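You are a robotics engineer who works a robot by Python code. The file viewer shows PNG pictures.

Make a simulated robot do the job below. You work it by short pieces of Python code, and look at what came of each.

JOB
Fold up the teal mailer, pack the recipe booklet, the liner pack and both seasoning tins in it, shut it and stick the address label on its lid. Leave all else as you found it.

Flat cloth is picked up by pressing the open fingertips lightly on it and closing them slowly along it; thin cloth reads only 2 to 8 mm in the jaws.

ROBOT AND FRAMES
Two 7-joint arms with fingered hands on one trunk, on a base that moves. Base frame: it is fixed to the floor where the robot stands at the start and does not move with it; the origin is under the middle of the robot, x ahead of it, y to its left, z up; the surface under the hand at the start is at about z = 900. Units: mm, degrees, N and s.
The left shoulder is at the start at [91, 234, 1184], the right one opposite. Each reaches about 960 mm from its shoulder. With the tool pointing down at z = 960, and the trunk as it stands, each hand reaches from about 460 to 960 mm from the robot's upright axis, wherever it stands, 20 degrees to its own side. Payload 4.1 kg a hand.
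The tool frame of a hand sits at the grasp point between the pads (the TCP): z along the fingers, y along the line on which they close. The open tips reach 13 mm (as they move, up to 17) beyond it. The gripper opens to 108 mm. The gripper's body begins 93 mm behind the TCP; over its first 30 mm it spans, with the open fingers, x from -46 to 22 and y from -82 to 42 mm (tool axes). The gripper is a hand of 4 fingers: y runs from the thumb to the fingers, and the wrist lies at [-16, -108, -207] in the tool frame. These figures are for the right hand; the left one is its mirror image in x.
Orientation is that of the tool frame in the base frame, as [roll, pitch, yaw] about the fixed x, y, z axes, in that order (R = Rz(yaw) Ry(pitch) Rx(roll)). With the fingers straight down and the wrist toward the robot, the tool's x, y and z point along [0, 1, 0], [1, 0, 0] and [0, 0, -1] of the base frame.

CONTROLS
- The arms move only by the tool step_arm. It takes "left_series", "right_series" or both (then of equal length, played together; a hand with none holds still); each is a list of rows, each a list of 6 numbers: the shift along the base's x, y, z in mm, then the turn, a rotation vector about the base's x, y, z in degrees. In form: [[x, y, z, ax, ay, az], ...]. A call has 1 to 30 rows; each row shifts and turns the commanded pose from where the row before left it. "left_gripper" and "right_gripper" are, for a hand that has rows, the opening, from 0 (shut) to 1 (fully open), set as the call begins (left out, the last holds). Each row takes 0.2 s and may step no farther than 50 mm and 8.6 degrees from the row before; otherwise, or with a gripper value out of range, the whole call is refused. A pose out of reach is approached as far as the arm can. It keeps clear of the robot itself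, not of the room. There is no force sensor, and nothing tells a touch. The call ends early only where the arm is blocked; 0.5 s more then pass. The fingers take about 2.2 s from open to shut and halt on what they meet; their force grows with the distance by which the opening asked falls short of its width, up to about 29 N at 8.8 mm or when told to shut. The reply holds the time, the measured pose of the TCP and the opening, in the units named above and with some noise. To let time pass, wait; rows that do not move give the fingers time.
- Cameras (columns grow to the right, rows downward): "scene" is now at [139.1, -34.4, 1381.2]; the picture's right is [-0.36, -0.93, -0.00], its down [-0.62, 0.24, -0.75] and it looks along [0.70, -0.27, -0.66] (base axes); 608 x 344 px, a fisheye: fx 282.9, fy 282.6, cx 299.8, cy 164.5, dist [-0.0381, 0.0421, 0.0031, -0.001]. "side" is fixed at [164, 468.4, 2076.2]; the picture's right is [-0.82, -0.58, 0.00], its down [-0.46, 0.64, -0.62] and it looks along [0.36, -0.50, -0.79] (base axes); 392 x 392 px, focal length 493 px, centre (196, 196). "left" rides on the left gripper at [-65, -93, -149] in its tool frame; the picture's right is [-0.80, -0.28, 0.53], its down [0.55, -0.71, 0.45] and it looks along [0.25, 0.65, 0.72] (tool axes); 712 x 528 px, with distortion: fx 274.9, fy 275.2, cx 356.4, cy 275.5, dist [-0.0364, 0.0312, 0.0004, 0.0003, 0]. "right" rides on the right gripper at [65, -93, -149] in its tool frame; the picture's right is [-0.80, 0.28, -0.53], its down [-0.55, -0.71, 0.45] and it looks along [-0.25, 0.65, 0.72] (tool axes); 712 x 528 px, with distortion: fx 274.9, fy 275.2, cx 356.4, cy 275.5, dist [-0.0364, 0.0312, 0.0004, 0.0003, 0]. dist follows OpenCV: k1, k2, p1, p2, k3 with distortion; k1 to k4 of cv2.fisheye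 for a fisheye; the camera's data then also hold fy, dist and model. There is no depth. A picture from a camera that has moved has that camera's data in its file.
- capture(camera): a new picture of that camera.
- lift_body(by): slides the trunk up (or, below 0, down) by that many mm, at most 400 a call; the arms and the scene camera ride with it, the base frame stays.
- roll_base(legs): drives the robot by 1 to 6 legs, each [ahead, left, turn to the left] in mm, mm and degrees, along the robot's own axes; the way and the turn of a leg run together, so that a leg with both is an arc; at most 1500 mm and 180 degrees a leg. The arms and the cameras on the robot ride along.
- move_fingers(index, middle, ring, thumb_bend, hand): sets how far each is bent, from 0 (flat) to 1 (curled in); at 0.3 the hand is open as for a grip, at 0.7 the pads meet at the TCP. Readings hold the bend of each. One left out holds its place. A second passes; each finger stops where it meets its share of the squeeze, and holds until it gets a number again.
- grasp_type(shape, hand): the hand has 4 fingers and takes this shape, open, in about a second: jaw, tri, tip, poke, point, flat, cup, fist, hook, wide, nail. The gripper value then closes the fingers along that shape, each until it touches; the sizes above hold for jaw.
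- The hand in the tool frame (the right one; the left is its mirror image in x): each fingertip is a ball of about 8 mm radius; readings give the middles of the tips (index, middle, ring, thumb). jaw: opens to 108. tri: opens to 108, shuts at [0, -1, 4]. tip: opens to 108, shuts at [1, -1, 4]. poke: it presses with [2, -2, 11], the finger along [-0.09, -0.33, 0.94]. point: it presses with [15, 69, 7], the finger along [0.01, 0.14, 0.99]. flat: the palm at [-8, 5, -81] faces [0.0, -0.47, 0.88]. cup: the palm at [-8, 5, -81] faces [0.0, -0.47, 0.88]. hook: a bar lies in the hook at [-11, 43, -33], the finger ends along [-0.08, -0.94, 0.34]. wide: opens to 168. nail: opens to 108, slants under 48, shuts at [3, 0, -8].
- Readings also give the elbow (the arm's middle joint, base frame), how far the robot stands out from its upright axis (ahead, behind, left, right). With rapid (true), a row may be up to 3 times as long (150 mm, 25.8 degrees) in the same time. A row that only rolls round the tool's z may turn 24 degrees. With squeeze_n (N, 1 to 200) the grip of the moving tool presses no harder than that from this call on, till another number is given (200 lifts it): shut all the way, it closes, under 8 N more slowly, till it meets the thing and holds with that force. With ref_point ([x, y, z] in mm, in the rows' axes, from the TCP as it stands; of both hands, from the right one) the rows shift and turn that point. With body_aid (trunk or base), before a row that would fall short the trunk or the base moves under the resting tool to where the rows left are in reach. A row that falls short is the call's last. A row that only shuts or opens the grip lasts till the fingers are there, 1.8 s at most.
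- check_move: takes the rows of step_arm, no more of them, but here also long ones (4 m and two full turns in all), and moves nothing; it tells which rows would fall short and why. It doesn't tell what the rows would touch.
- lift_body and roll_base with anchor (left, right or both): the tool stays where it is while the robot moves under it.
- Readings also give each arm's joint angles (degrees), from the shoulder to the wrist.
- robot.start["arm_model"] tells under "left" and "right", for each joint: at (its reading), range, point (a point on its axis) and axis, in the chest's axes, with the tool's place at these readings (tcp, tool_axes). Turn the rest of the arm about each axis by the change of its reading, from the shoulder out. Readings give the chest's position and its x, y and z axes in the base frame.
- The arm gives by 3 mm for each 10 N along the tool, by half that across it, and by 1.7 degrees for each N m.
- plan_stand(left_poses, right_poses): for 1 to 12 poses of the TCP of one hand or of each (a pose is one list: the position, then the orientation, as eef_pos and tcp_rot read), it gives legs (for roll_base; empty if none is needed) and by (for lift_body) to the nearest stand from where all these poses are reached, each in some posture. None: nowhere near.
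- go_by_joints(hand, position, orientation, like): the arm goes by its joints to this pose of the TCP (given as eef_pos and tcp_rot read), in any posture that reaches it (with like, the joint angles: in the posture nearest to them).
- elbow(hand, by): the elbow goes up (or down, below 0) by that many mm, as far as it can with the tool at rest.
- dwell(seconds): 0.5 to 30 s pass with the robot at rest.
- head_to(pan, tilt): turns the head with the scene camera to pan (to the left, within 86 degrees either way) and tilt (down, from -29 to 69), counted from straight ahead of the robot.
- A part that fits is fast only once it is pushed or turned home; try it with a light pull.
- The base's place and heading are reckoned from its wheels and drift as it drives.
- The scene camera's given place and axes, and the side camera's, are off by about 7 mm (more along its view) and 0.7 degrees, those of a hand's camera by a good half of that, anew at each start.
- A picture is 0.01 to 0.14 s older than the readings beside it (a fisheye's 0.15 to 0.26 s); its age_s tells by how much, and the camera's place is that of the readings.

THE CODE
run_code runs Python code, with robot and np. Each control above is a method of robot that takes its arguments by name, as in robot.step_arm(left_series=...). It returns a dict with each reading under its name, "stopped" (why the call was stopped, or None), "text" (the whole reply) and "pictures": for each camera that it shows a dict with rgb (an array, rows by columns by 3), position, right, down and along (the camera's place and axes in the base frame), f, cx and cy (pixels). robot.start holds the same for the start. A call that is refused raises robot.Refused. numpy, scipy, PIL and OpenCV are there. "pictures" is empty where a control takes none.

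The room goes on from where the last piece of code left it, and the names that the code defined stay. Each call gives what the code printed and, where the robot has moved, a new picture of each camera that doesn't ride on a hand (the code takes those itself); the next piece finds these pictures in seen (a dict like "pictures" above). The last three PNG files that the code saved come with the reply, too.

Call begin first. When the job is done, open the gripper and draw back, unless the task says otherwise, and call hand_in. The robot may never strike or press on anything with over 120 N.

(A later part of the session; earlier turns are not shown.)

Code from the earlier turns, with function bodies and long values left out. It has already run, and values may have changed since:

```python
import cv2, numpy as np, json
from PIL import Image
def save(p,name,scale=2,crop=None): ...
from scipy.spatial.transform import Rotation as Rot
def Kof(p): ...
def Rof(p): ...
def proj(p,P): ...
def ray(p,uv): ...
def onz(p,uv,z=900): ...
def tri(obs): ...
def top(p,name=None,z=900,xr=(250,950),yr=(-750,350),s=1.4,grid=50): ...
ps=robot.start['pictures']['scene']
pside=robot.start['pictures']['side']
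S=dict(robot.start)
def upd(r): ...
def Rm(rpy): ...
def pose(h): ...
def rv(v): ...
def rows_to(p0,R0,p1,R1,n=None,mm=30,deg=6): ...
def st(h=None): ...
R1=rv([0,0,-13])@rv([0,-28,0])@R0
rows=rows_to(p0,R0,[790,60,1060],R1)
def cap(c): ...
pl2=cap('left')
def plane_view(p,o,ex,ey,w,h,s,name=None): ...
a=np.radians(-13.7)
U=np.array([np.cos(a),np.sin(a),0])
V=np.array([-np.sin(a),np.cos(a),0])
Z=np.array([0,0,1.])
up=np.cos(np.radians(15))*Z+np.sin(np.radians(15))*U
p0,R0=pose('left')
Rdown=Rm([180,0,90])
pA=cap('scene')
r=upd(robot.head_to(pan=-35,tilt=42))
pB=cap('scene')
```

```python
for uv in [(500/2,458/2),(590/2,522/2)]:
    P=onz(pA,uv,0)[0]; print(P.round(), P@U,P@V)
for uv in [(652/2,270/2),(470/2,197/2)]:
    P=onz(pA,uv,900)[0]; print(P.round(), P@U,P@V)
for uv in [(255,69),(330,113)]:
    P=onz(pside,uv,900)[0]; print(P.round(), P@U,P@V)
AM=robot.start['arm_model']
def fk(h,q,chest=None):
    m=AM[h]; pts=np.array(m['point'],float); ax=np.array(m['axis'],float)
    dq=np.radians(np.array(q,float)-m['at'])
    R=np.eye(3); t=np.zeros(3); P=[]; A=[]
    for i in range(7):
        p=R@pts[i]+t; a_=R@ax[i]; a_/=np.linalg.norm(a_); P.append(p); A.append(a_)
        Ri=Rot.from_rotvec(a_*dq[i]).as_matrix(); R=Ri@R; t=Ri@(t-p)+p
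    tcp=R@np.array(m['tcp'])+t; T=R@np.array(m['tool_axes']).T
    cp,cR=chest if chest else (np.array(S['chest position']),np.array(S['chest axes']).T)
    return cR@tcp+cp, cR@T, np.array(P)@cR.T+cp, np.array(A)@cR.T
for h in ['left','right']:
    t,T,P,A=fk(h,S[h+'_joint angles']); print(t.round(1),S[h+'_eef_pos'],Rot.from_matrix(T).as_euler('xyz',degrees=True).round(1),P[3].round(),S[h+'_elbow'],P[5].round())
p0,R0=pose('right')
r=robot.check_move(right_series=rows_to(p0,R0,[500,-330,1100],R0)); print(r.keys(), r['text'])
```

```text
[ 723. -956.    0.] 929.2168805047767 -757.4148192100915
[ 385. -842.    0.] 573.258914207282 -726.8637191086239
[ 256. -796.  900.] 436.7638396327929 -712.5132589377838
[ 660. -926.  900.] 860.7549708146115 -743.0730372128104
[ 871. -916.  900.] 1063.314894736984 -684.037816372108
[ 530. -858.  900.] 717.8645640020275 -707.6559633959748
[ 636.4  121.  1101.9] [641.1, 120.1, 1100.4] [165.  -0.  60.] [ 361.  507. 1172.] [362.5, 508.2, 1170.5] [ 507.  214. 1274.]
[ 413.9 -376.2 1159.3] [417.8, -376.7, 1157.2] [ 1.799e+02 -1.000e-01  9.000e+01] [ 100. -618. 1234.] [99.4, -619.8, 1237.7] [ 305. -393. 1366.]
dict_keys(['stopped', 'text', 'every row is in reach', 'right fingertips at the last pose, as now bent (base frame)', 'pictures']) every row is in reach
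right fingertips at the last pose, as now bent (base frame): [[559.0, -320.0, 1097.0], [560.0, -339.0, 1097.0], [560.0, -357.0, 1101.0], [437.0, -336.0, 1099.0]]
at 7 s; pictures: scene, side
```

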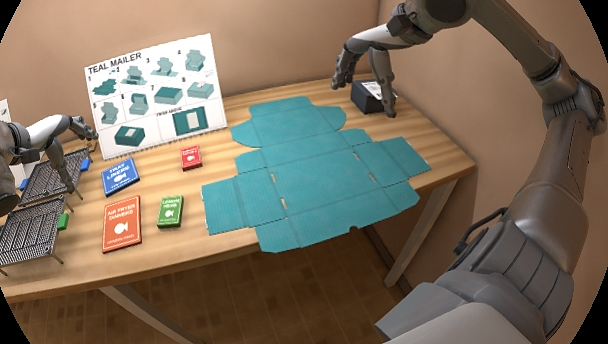

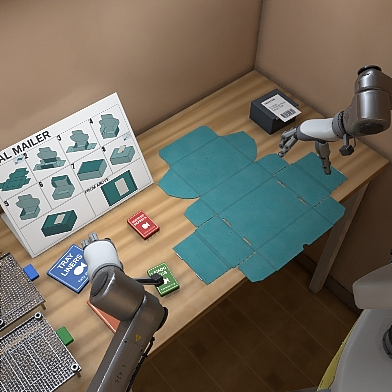

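```python
def uvz(P): P=np.array(P,float); return np.array([P@U,P@V,P[2]])
def W(u,v,z): return u*U+v*V+z*Z
def go(h,p=None,R=None,mm=30,deg=6,grip=None,chunk=30,check=True,**kw):
    p0,R0=pose(h); p=p0 if p is None else np.array(p,float); R=R0 if R is None else R
    rows=rows_to(p0,R0,p,R,mm=mm,deg=deg)
    if check:
        c=robot.check_move(**{h+'_series':rows if len(rows)<=30 else rows_to(p0,R0,p,R,n=30)})
        if 'every row is in reach' not in c['text']:
            print('CHECK',h,c['text']); return False
    for i in range(0,len(rows),chunk):
        a={h+'_series':rows[i:i+chunk]}
        if grip is not None: a[h+'_gripper']=grip
        upd(robot.step_arm(**a,**kw))
        if S['stopped']: print('STOP',S['stopped']); return False
        ev=uvz(S['right_elbow'])[1]
        if ev<-615 and h=='right': print('elbow near wall',ev); return False
    return True
def TR(yaw=0,pitch=0,roll=0):
    # yaw about z rel. to table u; pitch>0: fingers swing forward; roll about tool y (horizontal forward)
    return rv([0,0,yaw+np.degrees(a)])@rv([0,-pitch,0])@rv([roll,0,0])@Rdown
a=np.radians(-13.7)
CAL=[]
def shot(h):
    upd(robot.dwell(seconds=0.5)); p=cap(h); p['hand']=h; p['tp']=pose(h); CAL.append(p); return p
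for (P,R) in [(W(600,-330,1100),TR(0,0)),(W(680,-380,1030),TR(0,0)),(W(600,-330,1030),TR(35,10)),(W(640,-420,1050),TR(-30,10)),(W(560,-330,1100),TR(20,-12))]:
    ok=go('right',P,R,chunk=4); print(ok,uvz(S['right_eef_pos']).round(1),uvz(S['right_elbow']).round(),S['right_joint angles'])
    if not ok: break
    shot('right')
def sheet(ps_,name,cols=3,scale=0.8):
    ims=[cv2.resize(np.ascontiguousarray(p['rgb'] if isinstance(p,dict) else p),None,fx=scale,fy=scale,interpolation=cv2.INTER_AREA if scale<1 else cv2.INTER_CUBIC) for p in ps_]
    H=max(i.shape[0] for i in ims); Wd=max(i.shape[1] for i in ims); rows=(len(ims)+cols-1)//cols
    out=np.zeros((H*rows,Wd*min(cols,len(ims)),3),np.uint8)
    for k,i in enumerate(ims): out[k//cols*H:k//cols*H+i.shape[0],k%cols*Wd:k%cols*Wd+i.shape[1]]=i
    Image.fromarray(out).save(name)
sheet(CAL,'a.png')
```

```text
True [ 598.9 -327.3 1100.2] [ 248. -568. 1270.] [4.9, 103.1, 11.0, 110.2, -94.8, 70.5, -140.5]
True [ 680.  -381.  1029.7] [ 283. -567. 1197.] [19.8, 92.5, -8.5, 96.0, -101.9, 66.4, -152.8]
CHECK right right hand would fall short: row 5, 6, 7 (row 5: joint 7 at its end (1 is at the shoulder); short by 14.0 mm and 6.0 degrees; another posture of the arm reaches the last pose; with body_aid the robot looks for a place from which the rows are in reach)
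right fingertips at the last pose, as now bent (base frame): [[557.0, -433.0, 1038.0], [565.0, -451.0, 1038.0], [571.0, -468.0, 1042.0], [451.0, -492.0, 1018.0]]
False [ 679.6 -380.9 1029.8] [ 283. -567. 1197.] [19.7, 92.5, -8.4, 96.2, -102.1, 66.3, -152.6]
at 12 s; pictures: scene, side, a.png
```

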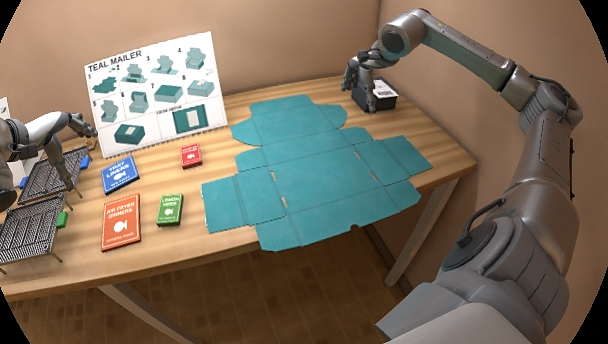

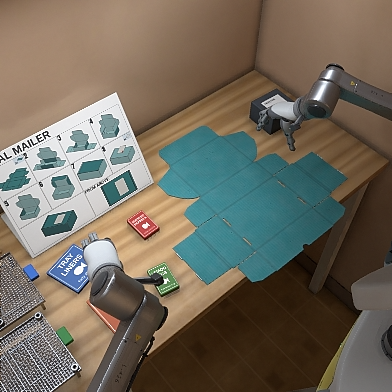

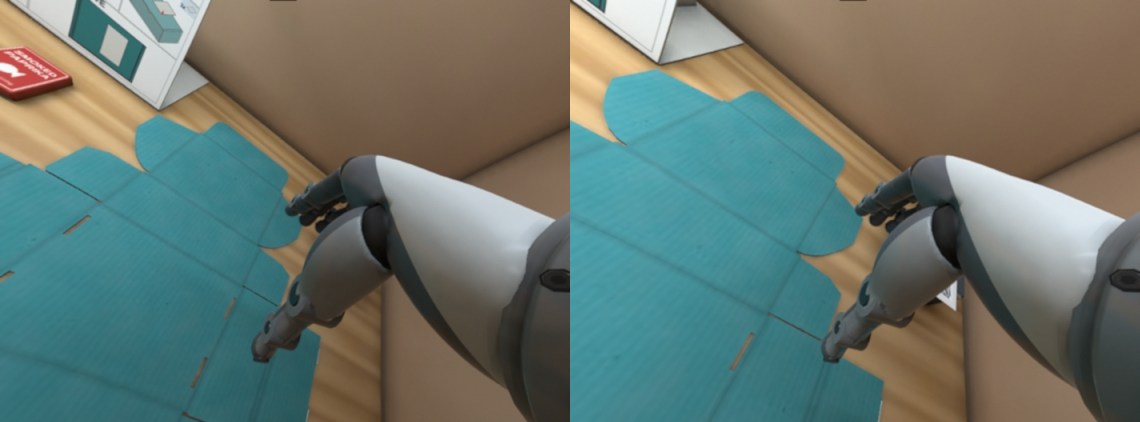

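```python
from scipy.optimize import least_squares
def ik(h,p,R,q0,chest=None,wq=0.02,elb=None):
    rg=np.array(AM[h]['range']); lo=rg[:,0]+1; hi=rg[:,1]-1
    q0=np.clip(np.array(q0,float),lo+0.1,hi-0.1)
    def f(q):
        t,T,P,A=fk(h,q,chest)
        r_=list(t-p)+list(200*Rot.from_matrix(T@R.T).as_rotvec())+list(wq*(q-q0))
        if elb is not None: r_.append(0.05*(P[3][2]-elb))
        return r_
    s=least_squares(f,q0,bounds=(lo,hi)); e=np.linalg.norm(s.fun[:6]); return s.x,e
Pn=W(600,-200,1170); Rn=TR(0,10)
q1,e=ik('right',Pn,Rn,S['right_joint angles']); print(q1.round(),e,uvz(fk('right',q1)[2][3]).round())
q2,e=ik('right',Pn,Rn,list(q1[:4])+[q1[4]+180,-q1[5],q1[6]+180]); print(q2.round(),e,uvz(fk('right',q2)[2][3]).round())
for s in np.linspace(0,1,9):
    t,T,P,A=fk('right',q1+(q2-q1)*s); print(uvz(t).round(),uvz(P[3]).round(),uvz(P[5]).round())
```

```text
[  57.   82.  -15.  120. -111.   99. -124.] 0.015574761875789362 [ 380. -507. 1215.]
[  51.   79.  -18.  141.   65. -103.   75.] 0.004716417972591102 [ 385. -506. 1185.]
[ 600. -200. 1170.] [ 380. -507. 1215.] [ 458. -216. 1355.]
[ 524.  -64. 1209.] [ 381. -507. 1211.] [ 432. -216. 1362.]
[ 438.    6. 1315.] [ 382. -507. 1207.] [ 414. -220. 1372.]
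[ 413.    0. 1443.] [ 383. -507. 1204.] [ 406. -226. 1383.]
[ 471.  -48. 1522.] [ 383. -506. 1200.] [ 408. -232. 1391.]
[ 568.  -99. 1511.] [ 384. -506. 1196.] [ 417. -235. 1394.]
[ 642. -134. 1416.] [ 384. -506. 1192.] [ 432. -233. 1390.]
[ 652. -161. 1285.] [ 385. -506. 1188.] [ 446. -227. 1377.]
[ 600. -200. 1170.] [ 385. -506. 1185.] [ 457. -216. 1355.]
at 12 s; pictures: none, as the robot has not moved
```

```python
def rpy(R): return list(Rot.from_matrix(R).as_euler('xyz',degrees=True))
ok=go('right',Pn,Rn,chunk=4); print(ok); st('right')
r=upd(robot.go_by_joints(hand='right',position=list(Pn),orientation=rpy(Rn),like=list(q2))); st('right')
for (P,R) in [(W(600,-330,1050),TR(35,10)),(W(560,-400,1040),TR(60,0)),(W(600,-330,1080),TR(-25,10)),(W(640,-420,1060),TR(-40,20)),(W(540,-330,1080),TR(10,-5))]:
    ok=go('right',P,R,chunk=4); print(ok,uvz(S['right_eef_pos']).round(1),uvz(S['right_elbow']).round(),S['right_joint angles'])
    if not ok: continue
    shot('right')
sheet(CAL[2:],'a.png')
```

```text
True
right [536.4, -338.0, 1171.4] [169.8, -0.2, 76.0] w 107.5 elb [243.8, -585.2, 1220.2] q [58.4, 83.1, -16.4, 119.8, -110.2, 98.4, -123.4]
t 16.6 stopped None
right [535.4, -335.5, 1170.1] [170.0, -0.1, 76.4] w 107.5 elb [249.8, -583.7, 1191.1] q [50.5, 78.8, -17.2, 141.6, 64.6, -103.5, 75.7]
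t 21.4 stopped None
True [ 600.2 -330.2 1049.5] [ 225. -573. 1072.] [-4.1, 73.6, 26.9, 129.6, 81.2, -71.5, 11.8]
True [ 559.8 -400.6 1040.7] [ 218. -582. 1097.] [-6.1, 76.8, 34.2, 115.9, 105.4, -86.9, -22.7]
True [ 600.4 -329.4 1079.4] [ 277. -567. 1201.] [18.4, 93.8, -8.8, 141.8, 52.6, -95.0, 91.9]
True [ 639.6 -422.2 1063.4] [ 266. -575. 1190.] [9.5, 93.2, -10.9, 133.3, 34.7, -95.8, 98.3]
True [ 539.2 -330.  1079.1] [ 224. -587. 1161.] [-6.8, 86.4, 29.6, 138.4, 80.8, -86.5, 48.1]
at 38 s; pictures: scene, side, a.png
```

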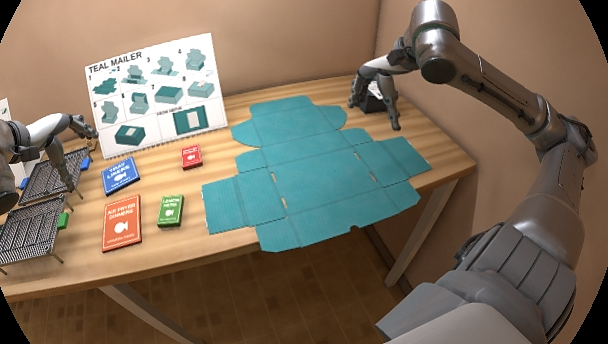

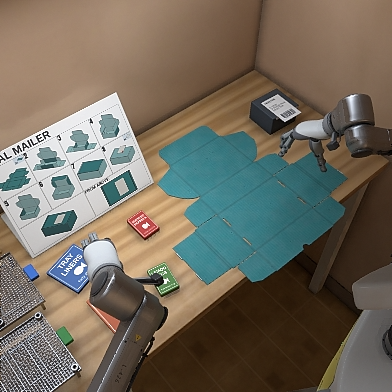

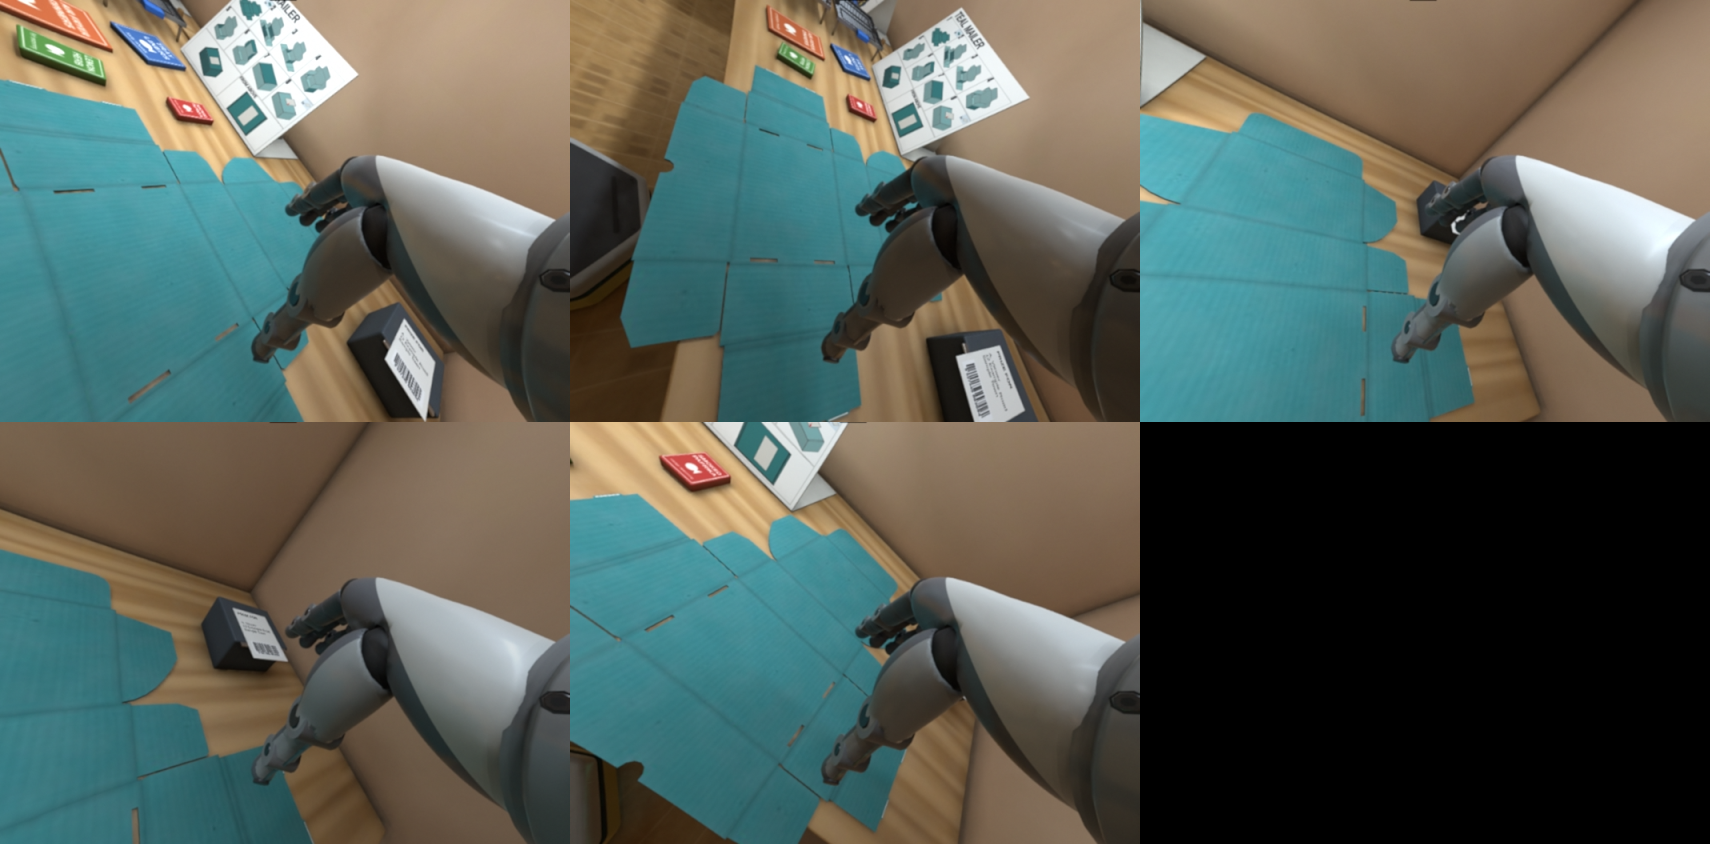

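```python
go('right',W(600,-470,1080),TR(10,10),chunk=4)
n0=len(CAL)
for (P,R) in [(W(600,20,1070),TR(-35,10)),(W(560,-60,1040),TR(-65,0)),(W(600,-130,1090),TR(-10,5)),(W(660,-120,1060),TR(20,15)),(W(600,50,1000),TR(-75,20)),(W(600,100,1080),TR(0,5))]:
    ok=go('left',P,R); print(ok,uvz(S['left_eef_pos']).round(1),uvz(S['left_elbow']).round(),S['left_joint angles'])
    if not ok: continue
    shot('left')
sheet(CAL[n0:],'a.png')
```

```text
True [ 600.    18.3 1067.6] [ 372.  425. 1157.] [78.8, 32.6, -61.3, 117.0, 52.5, -70.1, 52.8]
True [ 558.2  -60.7 1042.9] [ 399.  362. 1182.] [85.1, 23.8, -62.7, 106.9, 77.0, -65.3, 22.1]
True [ 600.5 -130.8 1088. ] [ 417.  241. 1216.] [95.7, 8.6, -67.3, 97.7, 51.3, -89.2, 82.8]
True [ 659.9 -119.5 1059.9] [ 409.  174. 1221.] [100.1, -0.6, -77.8, 81.2, 45.2, -99.0, 105.7]
True [ 598.8   48.3 1001.2] [ 348.  386. 1371.] [115.7, 37.7, -129.7, 105.9, 63.7, 23.8, 38.0]
True [ 600.6  101.3 1080.1] [ 347.  436. 1312.] [102.0, 43.3, -86.0, 120.8, 58.6, -73.5, 94.1]
at 58 s; pictures: scene, side, a.png
```

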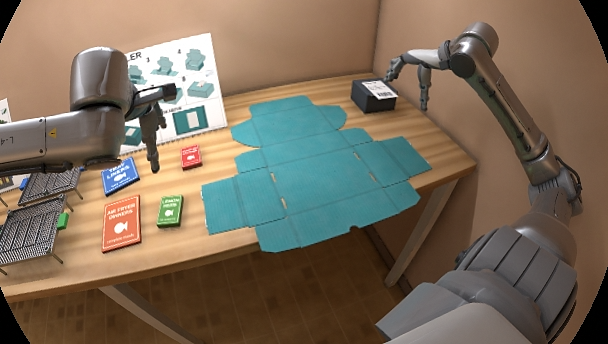

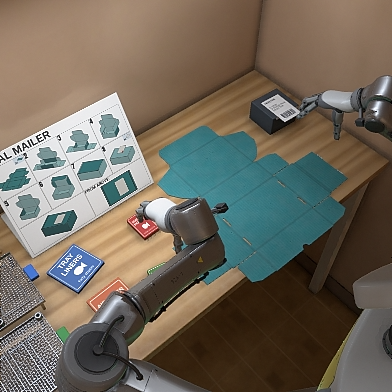

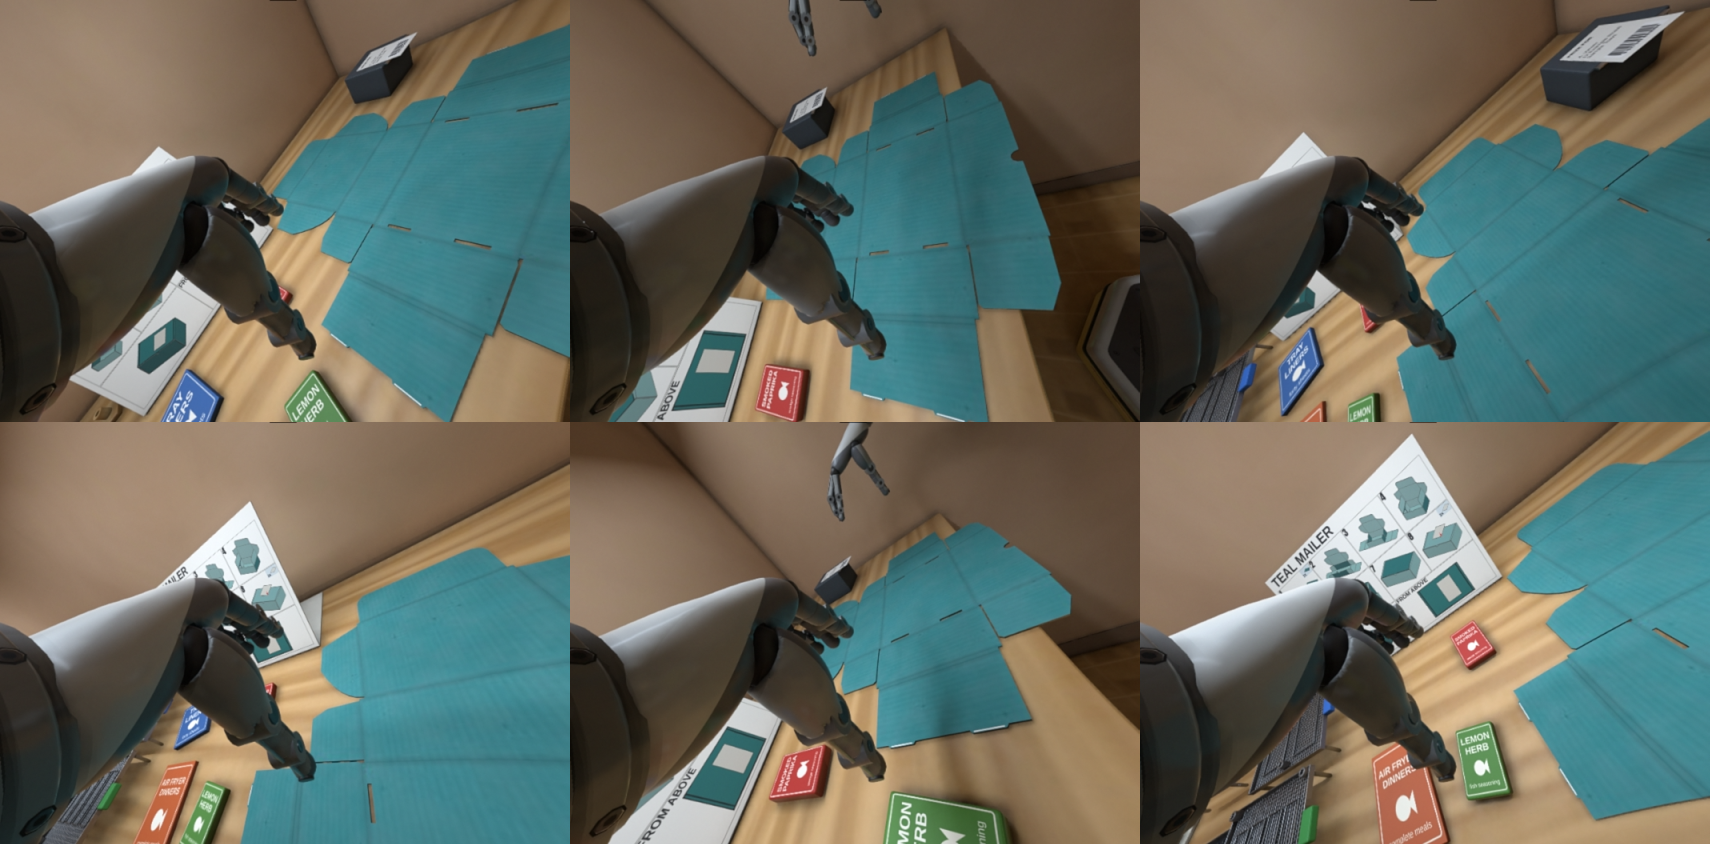

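```python
LM=[(764,501),(711,707),(997,610),(967,727),(1312,692),(1281,808),(1081,928),(1045,441),(1105,235),(990,246),(821,840),(835,750),(1563,712),(1511,915),(907,522),(930,436),(1145,130),(1385,893),(1340,515),(1440,565),(1420,660),(1475,375),(1390,305),(1400,200),(1335,968)]
LM=np.array([[1000-r_/1.4,450-c/1.4,901.5] for c,r_ in LM])
pA['hand']='scene'; pB['hand']='scene'; ps['hand']='scene'; pside['hand']='side'
pC=cap('scene'); pC['hand']='scene'; pS2=cap('side'); pS2['hand']='side'
VIEWS=CAL+[ps,pA,pC,pside]
def corr(p,x):
    q=dict(p); R=Rof(p); q['position']=np.array(p['position'])+R.T@x[:3]; R2=rv(x[3:6])@R
    q['right'],q['down'],q['along']=R2; return q
def feat(p):
    im=p['rgb'].astype(np.float32)+4
    return (im[...,0]/(im[...,1]+im[...,2]+im[...,0]))
def patch(p,F,c,half,s=2):
    g=np.arange(-half*s,half*s+1)/s; X,Y=np.meshgrid(g,g,indexing='ij')
    uv=proj(p,np.c_[c[0]+X.ravel(),c[1]+Y.ravel(),np.full(X.size,c[2])]).astype(np.float32).reshape(X.shape+(2,))
    if uv[...,0].min()<0 or uv[...,1].min()<0 or uv[...,0].max()>F.shape[1]-1 or uv[...,1].max()>F.shape[0]-1: return None,0
    res=np.linalg.svd(np.array([uv[-1,0]-uv[0,0],uv[0,-1]-uv[0,0]]))[1].min()/(2*half)
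    return cv2.remap(F,uv[...,0],uv[...,1],cv2.INTER_CUBIC),res
FE=[feat(p) for p in VIEWS]
CX={k:np.zeros(6) for k in ['left','right','scene','side']}
def clean(p,c,half):
    # fraction of teal or wood pixels
    im=p['rgb'].astype(np.float32)+4; s_=im.sum(2); sat=(np.abs(im[...,0]-im[...,2])/s_).astype(np.float32)
    pt,_=patch(p,sat,c,half); return 0 if pt is None else (pt>0.09).mean()
for it in range(3):
    VV=[corr(p,CX[p['hand']]) for p in VIEWS]; OBS=[]
    for j,c in enumerate(LM):
        cand=[]
        for i,p in enumerate(VV):
            pt,res=patch(p,FE[i],c,22)
            if pt is not None and clean(p,c,22)>0.8 and p['hand'] in('left','right'): cand.append((res,i,pt))
        if not cand: continue
        res,i0,T=max(cand,key=lambda t:t[0]); T=cv2.GaussianBlur(T,(0,0),2)
        for i,p in enumerate(VV):
            m=(22 if p['hand'] in('scene','side') else 12) if it==0 else 6
            big,res=patch(p,FE[i],c,22+m)
            if big is None or res<0.13: continue
            M=cv2.matchTemplate(big,T,cv2.TM_CCOEFF_NORMED); k=np.unravel_index(M.argmax(),M.shape)
            if M.max()<0.9 or min(k)==0 or max(k)==M.shape[0]-1: continue
            d=(np.array(k)-2*m)/2; OBS.append((i,j,proj(p,c+[d[0],d[1],0])[0]))
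    keys=list(CX)
    def fun(x):
        cx={k:x[6*n:6*n+6] for n,k in enumerate(keys)}; L=np.c_[x[25:].reshape(-1,2),np.full(len(LM),x[24])]
        out=[]
        for i,p in enumerate(VIEWS):
            o=[(j,uv) for ii,j,uv in OBS if ii==i]
            if o: out.append((proj(corr(p,cx[p['hand']]),L[[j for j,_ in o]])-np.array([uv for _,uv in o])).ravel())
        out.append(np.concatenate([np.r_[cx[k][:3]/8,cx[k][3:]/0.7] for k in keys])); out.append(((L-LM)[:,:2]/200).ravel())
        return np.concatenate(out)
    x0=np.r_[np.concatenate([CX[k] for k in keys]),LM[0,2],LM[:,:2].ravel()]
    s=least_squares(fun,x0,loss='soft_l1',f_scale=0.7); x=s.x
    CX={k:x[6*n:6*n+6] for n,k in enumerate(keys)}; LM=np.c_[x[25:].reshape(-1,2),np.full(len(LM),x[24])]
    e=s.fun[:2*len(OBS)]; print(len(OBS),'rms',np.sqrt((e**2).mean()),'med',np.median(abs(e)),'z',x[24]); print({k:v.round(2) for k,v in CX.items()})
print([sum(1 for o in OBS if o[0]==i) for i in range(len(VIEWS))])
```

```text
196 rms 0.4423206605015333 med 0.25591071968362655 z 901.4626246335464
{'left': array([ 3.9 ,  2.93,  0.94,  0.  ,  0.06, -0.14]), 'right': array([ 0.14,  1.05,  2.18,  0.3 , -0.09,  0.3 ]), 'scene': array([-2.1 , -2.01, -5.02,  0.86,  0.61,  0.26]), 'side': array([ 0.57,  0.54, -0.7 , -0.07, -0.45,  0.46])}
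237 rms 0.4526023136829433 med 0.24716255219527739 z 900.918679767826
{'left': array([ 3.55,  3.55,  1.14, -0.  , -0.01, -0.13]), 'right': array([-0.23,  1.21,  2.53,  0.29, -0.08,  0.36]), 'scene': array([-2.55, -3.12, -4.78,  1.  ,  0.58,  0.31]), 'side': array([-0.15,  0.35, -0.17, -0.04, -0.47,  0.46])}
239 rms 0.46061418610007976 med 0.2344453756263647 z 901.0574800121121
{'left': array([ 3.23,  3.62,  1.18, -0.01, -0.03, -0.11]), 'right': array([-0.1 ,  1.67,  2.83,  0.22, -0.06,  0.33]), 'scene': array([-2.67, -3.39, -4.93,  1.01,  0.58,  0.31]), 'side': array([-0.42, -0.06, -0.  , -0.03, -0.48,  0.46])}
[13, 10, 10, 14, 9, 6, 14, 17, 15, 13, 9, 12, 9, 22, 23, 22, 21]
at 58 s; pictures: none, as the robot has not moved
```

```python
def cap(c):
    p=robot.capture(camera=c)['pictures'][c]; p['hand']=c; return corr(p,CX[c])
VV=[corr(p,CX[p['hand']]) for p in VIEWS]
d=LM[12]-LM[0]; d2=LM[13]-LM[1]; print(np.degrees(np.arctan2(-d[0],d[1]))%180-180,np.degrees(np.arctan2(-d2[0],d2[1]))%180-180)
a=np.radians(-14.3); U=np.array([np.cos(a),np.sin(a),0]); V=np.array([-np.sin(a),np.cos(a),0])
def topuv(p,z=901,ur=(380,1000),vr=(-560,120),s=2,ret_res=False):
    us=ur[1]-np.arange(int((ur[1]-ur[0])*s))/s; vs=vr[1]-np.arange(int((vr[1]-vr[0])*s))/s
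    A,B=np.meshgrid(us,vs,indexing='ij'); P=A.reshape(-1,1)*U+B.reshape(-1,1)*V+z*Z
    uv=proj(p,P).astype(np.float32).reshape(A.shape+(2,))
    im=cv2.remap(np.ascontiguousarray(p['rgb']),uv[...,0],uv[...,1],cv2.INTER_CUBIC)
    return (im,uv) if ret_res else im
def gridim(im,ur,vr,s,grid=50,al=0.25):
    ov=im.copy()
    us=range(int(np.ceil(ur[0]/grid))*grid,int(ur[1]),grid); vs=range(int(np.ceil(vr[0]/grid))*grid,int(vr[1]),grid)
    for x in us: r_=int(round((ur[1]-x)*s)); cv2.line(ov,(0,r_),(im.shape[1],r_),(255,255,255),1)
    for y in vs: c=int(round((vr[1]-y)*s)); cv2.line(ov,(c,0),(c,im.shape[0]),(255,255,255),1)
    im=cv2.addWeighted(ov,al,im,1-al,0)
    for x in us: cv2.putText(im,str(x),(2,int(round((ur[1]-x)*s))-2),0,0.45,(255,255,0),1)
    for y in vs: cv2.putText(im,str(y),(int(round((vr[1]-y)*s))+2,12),0,0.45,(255,255,0),1)
    return im
def handmask(h):
    m=np.ones((528,712),np.uint8)
    poly=np.array([(712,270),(470,185),(435,190),(350,255),(350,300),(305,430),(320,465),(380,445),(440,410),(490,360),(660,528),(712,528)])
    if h=='left': poly=np.c_[712-poly[:,0],poly[:,1]]
    cv2.fillPoly(m,[poly.astype(np.int32)],0); return cv2.erode(m,np.ones((15,15),np.uint8))
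ur=(380,1000); vr=(-560,100); acc=0; wt=0
for p in VV[:13]:
    im,uv=topuv(p,ur=ur,vr=vr,ret_res=True)
    m=cv2.remap(handmask(p['hand']).astype(np.float32),uv[...,0],uv[...,1],cv2.INTER_LINEAR)
    gx=np.gradient(uv,axis=0); gy=np.gradient(uv,axis=1); det=np.abs(gx[...,0]*gy[...,1]-gx[...,1]*gy[...,0])
    w=(m*np.minimum(det,1)**3)[...,None]; acc=acc+w*im; wt=wt+w
mos=(acc/(wt+1e-14)).clip(0,255).astype(np.uint8)
Image.fromarray(gridim(mos,ur,vr,2,al=0.15)).save('a.png')
```

```text
-14.380478799158027 -15.14241091355413
at 58 s; pictures: a.png
```

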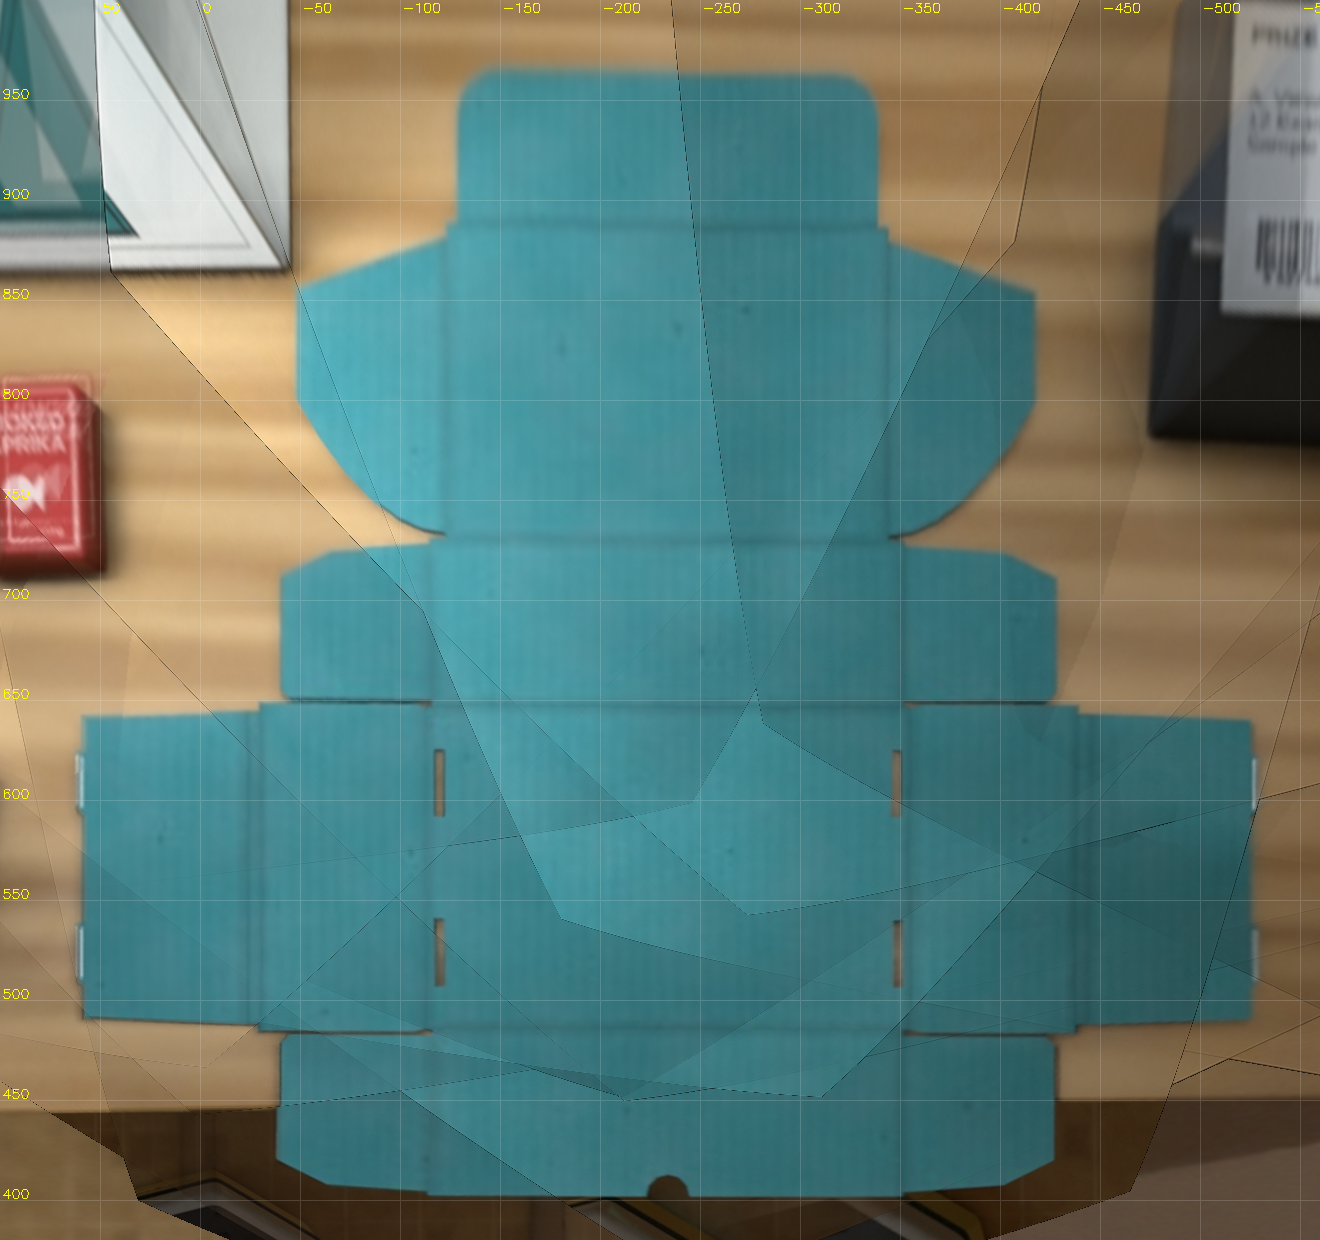

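```python
go('left',W(600,330,1130),TR(0,20))
go('right',W(640,-60,1100),TR(20,25),chunk=4)
st()
print(uvz(S['right_elbow']),S['stands out'])
upd(robot.elbow(hand='right',by=-100)); print(uvz(S['right_elbow']),S['stands out'],S['right_joint angles'])
upd(robot.elbow(hand='left',by=-100)); print(uvz(S['left_elbow']),S['stands out'],S['left_joint angles'])
```

```text
left [661.6, 172.5, 1130.1] [159.7, 0.2, 75.6] w 107.6 elb [318.2, 528.2, 1297.5] q [92.1, 75.7, -85.3, 128.7, 42.4, -54.6, 81.4]
right [603.2, -217.3, 1101.3] [154.7, 0.1, 95.5] w 107.5 elb [318.4, -523.3, 1064.8] q [45.0, 58.2, -31.9, 141.0, 28.5, -89.8, 64.1]
t 66.2 stopped None
[ 437.78919224 -428.44144659 1064.8       ] [736.0, 289.0, 602.0, 602.0]
[ 433.92877231 -337.99247116  968.7       ] [737.0, 289.0, 603.0, 516.0] [39.9, 38.3, -17.3, 139.5, 22.8, -102.2, 44.6]
[ 202.02339925  592.45640866 1207.4       ] [735.0, 289.0, 596.0, 516.0] [71.4, 69.1, -57.2, 128.3, 44.9, -67.7, 69.1]
at 69 s; pictures: scene, side
```

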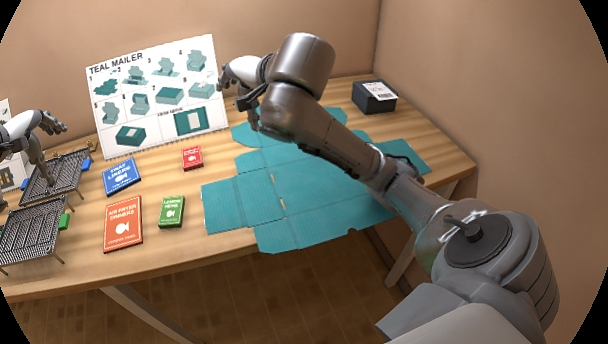

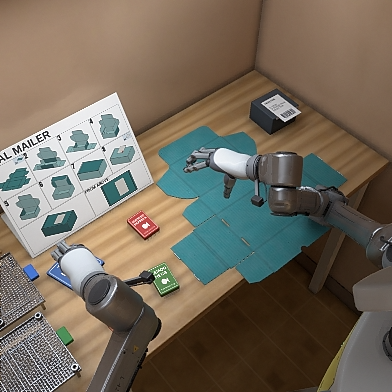

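```python
upd(robot.lift_body(by=120)); st()
upd(robot.roll_base(legs=[[-58,15,0],[0,0,-27]])); st(); print(S['robot x, y, heading'],uvz(S['right_elbow']),S['stands out'])
upd(robot.head_to(pan=-8,tilt=47))
p=cap('scene'); q=cap('side')
sheet([gridim(topuv(p,s=1),(380,1000),(-560,120),1),gridim(topuv(q,s=1),(380,1000),(-560,120),1)],'a.png',scale=1)
```

```text
left [662.6, 173.8, 1250.4] [159.8, 0.4, 75.5] w 107.6 elb [342.7, 525.6, 1328.0] q [70.7, 68.7, -56.3, 128.4, 44.8, -68.3, 68.7]
right [604.2, -217.2, 1223.0] [154.7, -0.1, 95.7] w 107.5 elb [338.7, -437.0, 1087.9] q [39.9, 38.1, -17.4, 139.7, 22.6, -102.5, 44.6]
t 71.0 stopped None
left [610.2, -136.4, 1250.4] [159.7, 0.4, 48.1] w 107.6 elb [485.7, 324.9, 1326.1] q [70.7, 68.8, -56.3, 128.5, 44.8, -68.4, 68.8]
right [379.7, -455.1, 1222.9] [154.7, -0.1, 68.4] w 107.5 elb [42.9, -529.6, 1092.5] q [39.9, 38.1, -17.4, 139.7, 22.5, -102.5, 44.6]
t 73.7 stopped None
[-59.8, 13.8, -27.3] [ 172.38145202 -502.59447371 1092.5       ] [737.0, 289.0, 596.0, 516.0]
at 75 s; pictures: scene, side, a.png
```

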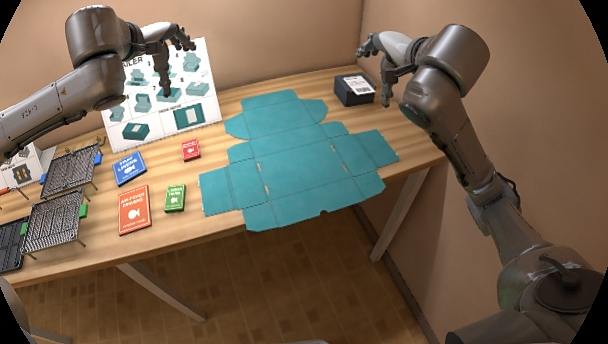

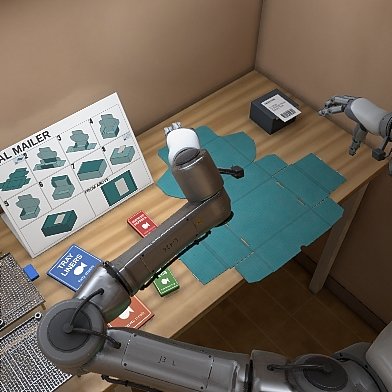

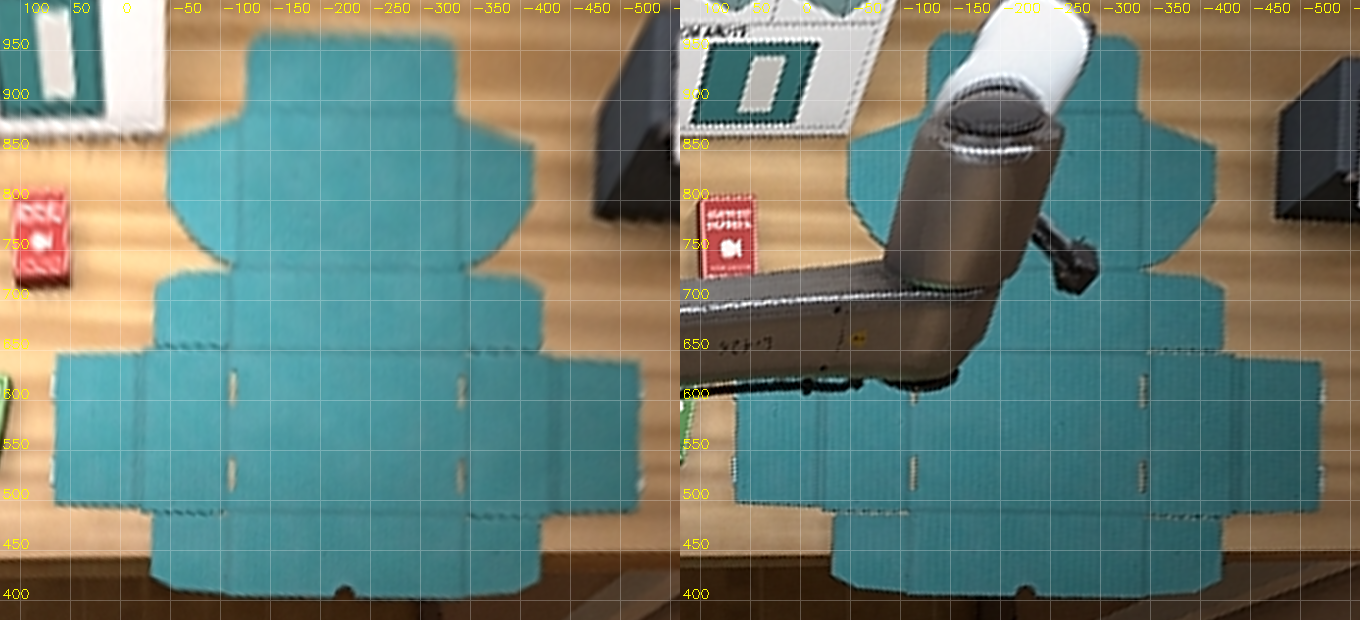

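```python
q0_=corr(pside,CX['side'])
print(q0_['position'],q['position'],q0_['along'],q['along'])
A_=topuv(q0_,s=1); B_=topuv(q,s=1)
Image.fromarray(np.hstack([np.dstack([A_[...,0],B_[...,0],B_[...,0]])])).save('a.png')
```

```text
[ 164.36806078  468.60667092 2076.23931037] [ 164.36806078  468.60667092 2076.23931037] [ 0.35089466 -0.50900712 -0.7859928 ] [ 0.35089466 -0.50900712 -0.7859928 ]
at 75 s; pictures: a.png
```

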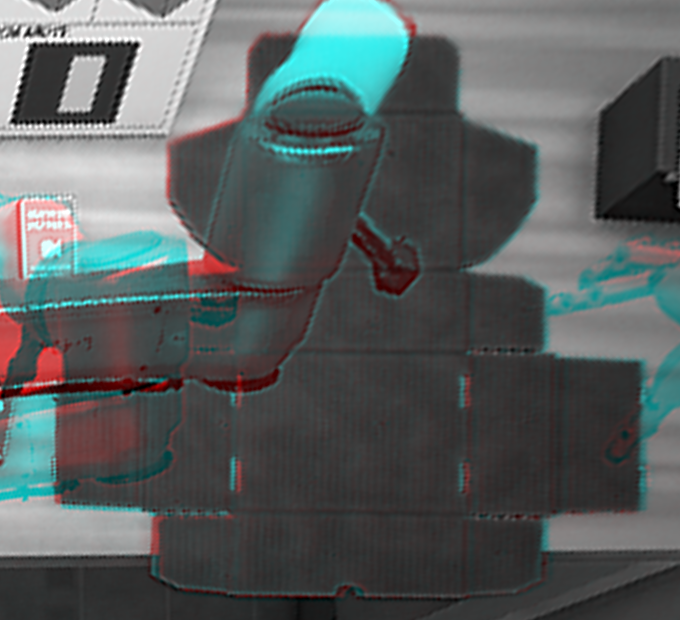

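```python
go('right',W(600,-290,1080),TR(0,0),chunk=4); st('right')
go('left',W(660,-50,1090),TR(-55,45)); st('left')
ims=[]
def orth(p,o,ex,ey,w,h,s): return plane_view(p,o,ex,ey,w,h,s)
for shp,g in [('jaw',None),('jaw',0.0),('nail',0.4),('nail',0.0),('poke',None),('point',None),('flat',None),('hook',None)]:
    upd(robot.grasp_type(shape=shp,hand='right'))
    if g is not None: upd(robot.step_arm(right_series=[[0]*6]*2,right_gripper=g)); upd(robot.dwell(seconds=1.5))
    p=cap('left'); t,R=pose('right')
    print(shp,g,S['right_fingertips'],S['right_bend'],S['right_grip_width'])
    im=plane_view(p,t+R@np.array([0,130,-170]),-R[:,1],R[:,2],260,200,1.6); ims.append(gridim(im,(-30,170),(-130,130),1.6,al=0.2))
sheet(ims,'a.png',cols=4,scale=1); print(uvz(p['position']))
```

```text
right [507.1, -428.3, 1077.7] [180.0, 0.3, 76.0] w 107.5 elb [119.9, -481.6, 1094.5] q [48.2, 28.1, -29.5, 105.5, 32.4, -95.2, 36.5]
t 77.9 stopped None
left [629.0, -213.4, 1089.6] [135.1, 0.2, 21.0] w 107.6 elb [441.9, 316.8, 1121.3] q [38.6, 51.7, -50.1, 106.3, 7.3, -14.0, 55.8]
t 80.5 stopped None
jaw None [[9.3, 60.7, 2.9], [-9.6, 62.0, 3.8], [-27.6, 61.4, -0.1], [-7.6, -61.4, 2.7]] [0.3, 0.3, 0.3, 0.3] 107.5
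jaw 0.0 [[9.7, 6.4, 5.5], [-10.7, -6.3, -1.6], [-27.2, 4.8, 0.6], [3.0, 1.9, 0.2]] [0.68, 0.74, 0.71, 0.76] 0.0
nail 0.4 [[0.4, 28.5, -8.1], [-9.7, -3.8, -51.2], [-27.1, -6.3, -60.2], [-0.9, -28.8, -9.0]] [0.6, 0.93, 0.95, 0.3] 43.1
nail 0.0 [[4.1, 2.9, -8.2], [-8.8, -1.9, -63.9], [-26.7, -4.9, -71.3], [3.2, -5.9, -9.9]] [0.75, 1.0, 1.0, 0.25] 0.0
poke None [[1.8, 3.0, 4.6], [-10.2, -3.6, -45.0], [-27.0, -8.0, -55.9], [7.4, 1.1, -43.6]] [0.7, 0.9, 0.93, 1.0] 0.0
point None [[14.9, 69.3, -0.9], [-10.4, -8.0, -55.5], [-27.3, -11.4, -63.8], [11.7, 36.8, -28.9]] [0.26, 0.96, 0.98, 0.95] 0.0
flat None [[12.8, 103.6, -24.9], [-12.4, 105.6, -13.5], [-35.0, 100.8, -20.9], [13.7, 52.9, -30.1]] [0.0, 0.05, 0.04, 0.73] 0.0
hook None [[9.1, 52.9, -12.2], [-11.5, 43.5, -9.3], [-31.1, 38.1, -15.2], [12.2, 45.2, -23.1]] [0.41, 0.48, 0.52, 0.77] 40.0
[ 509.34296695   50.27347571 1125.32742732]
at 105 s; pictures: scene, side, a.png
```

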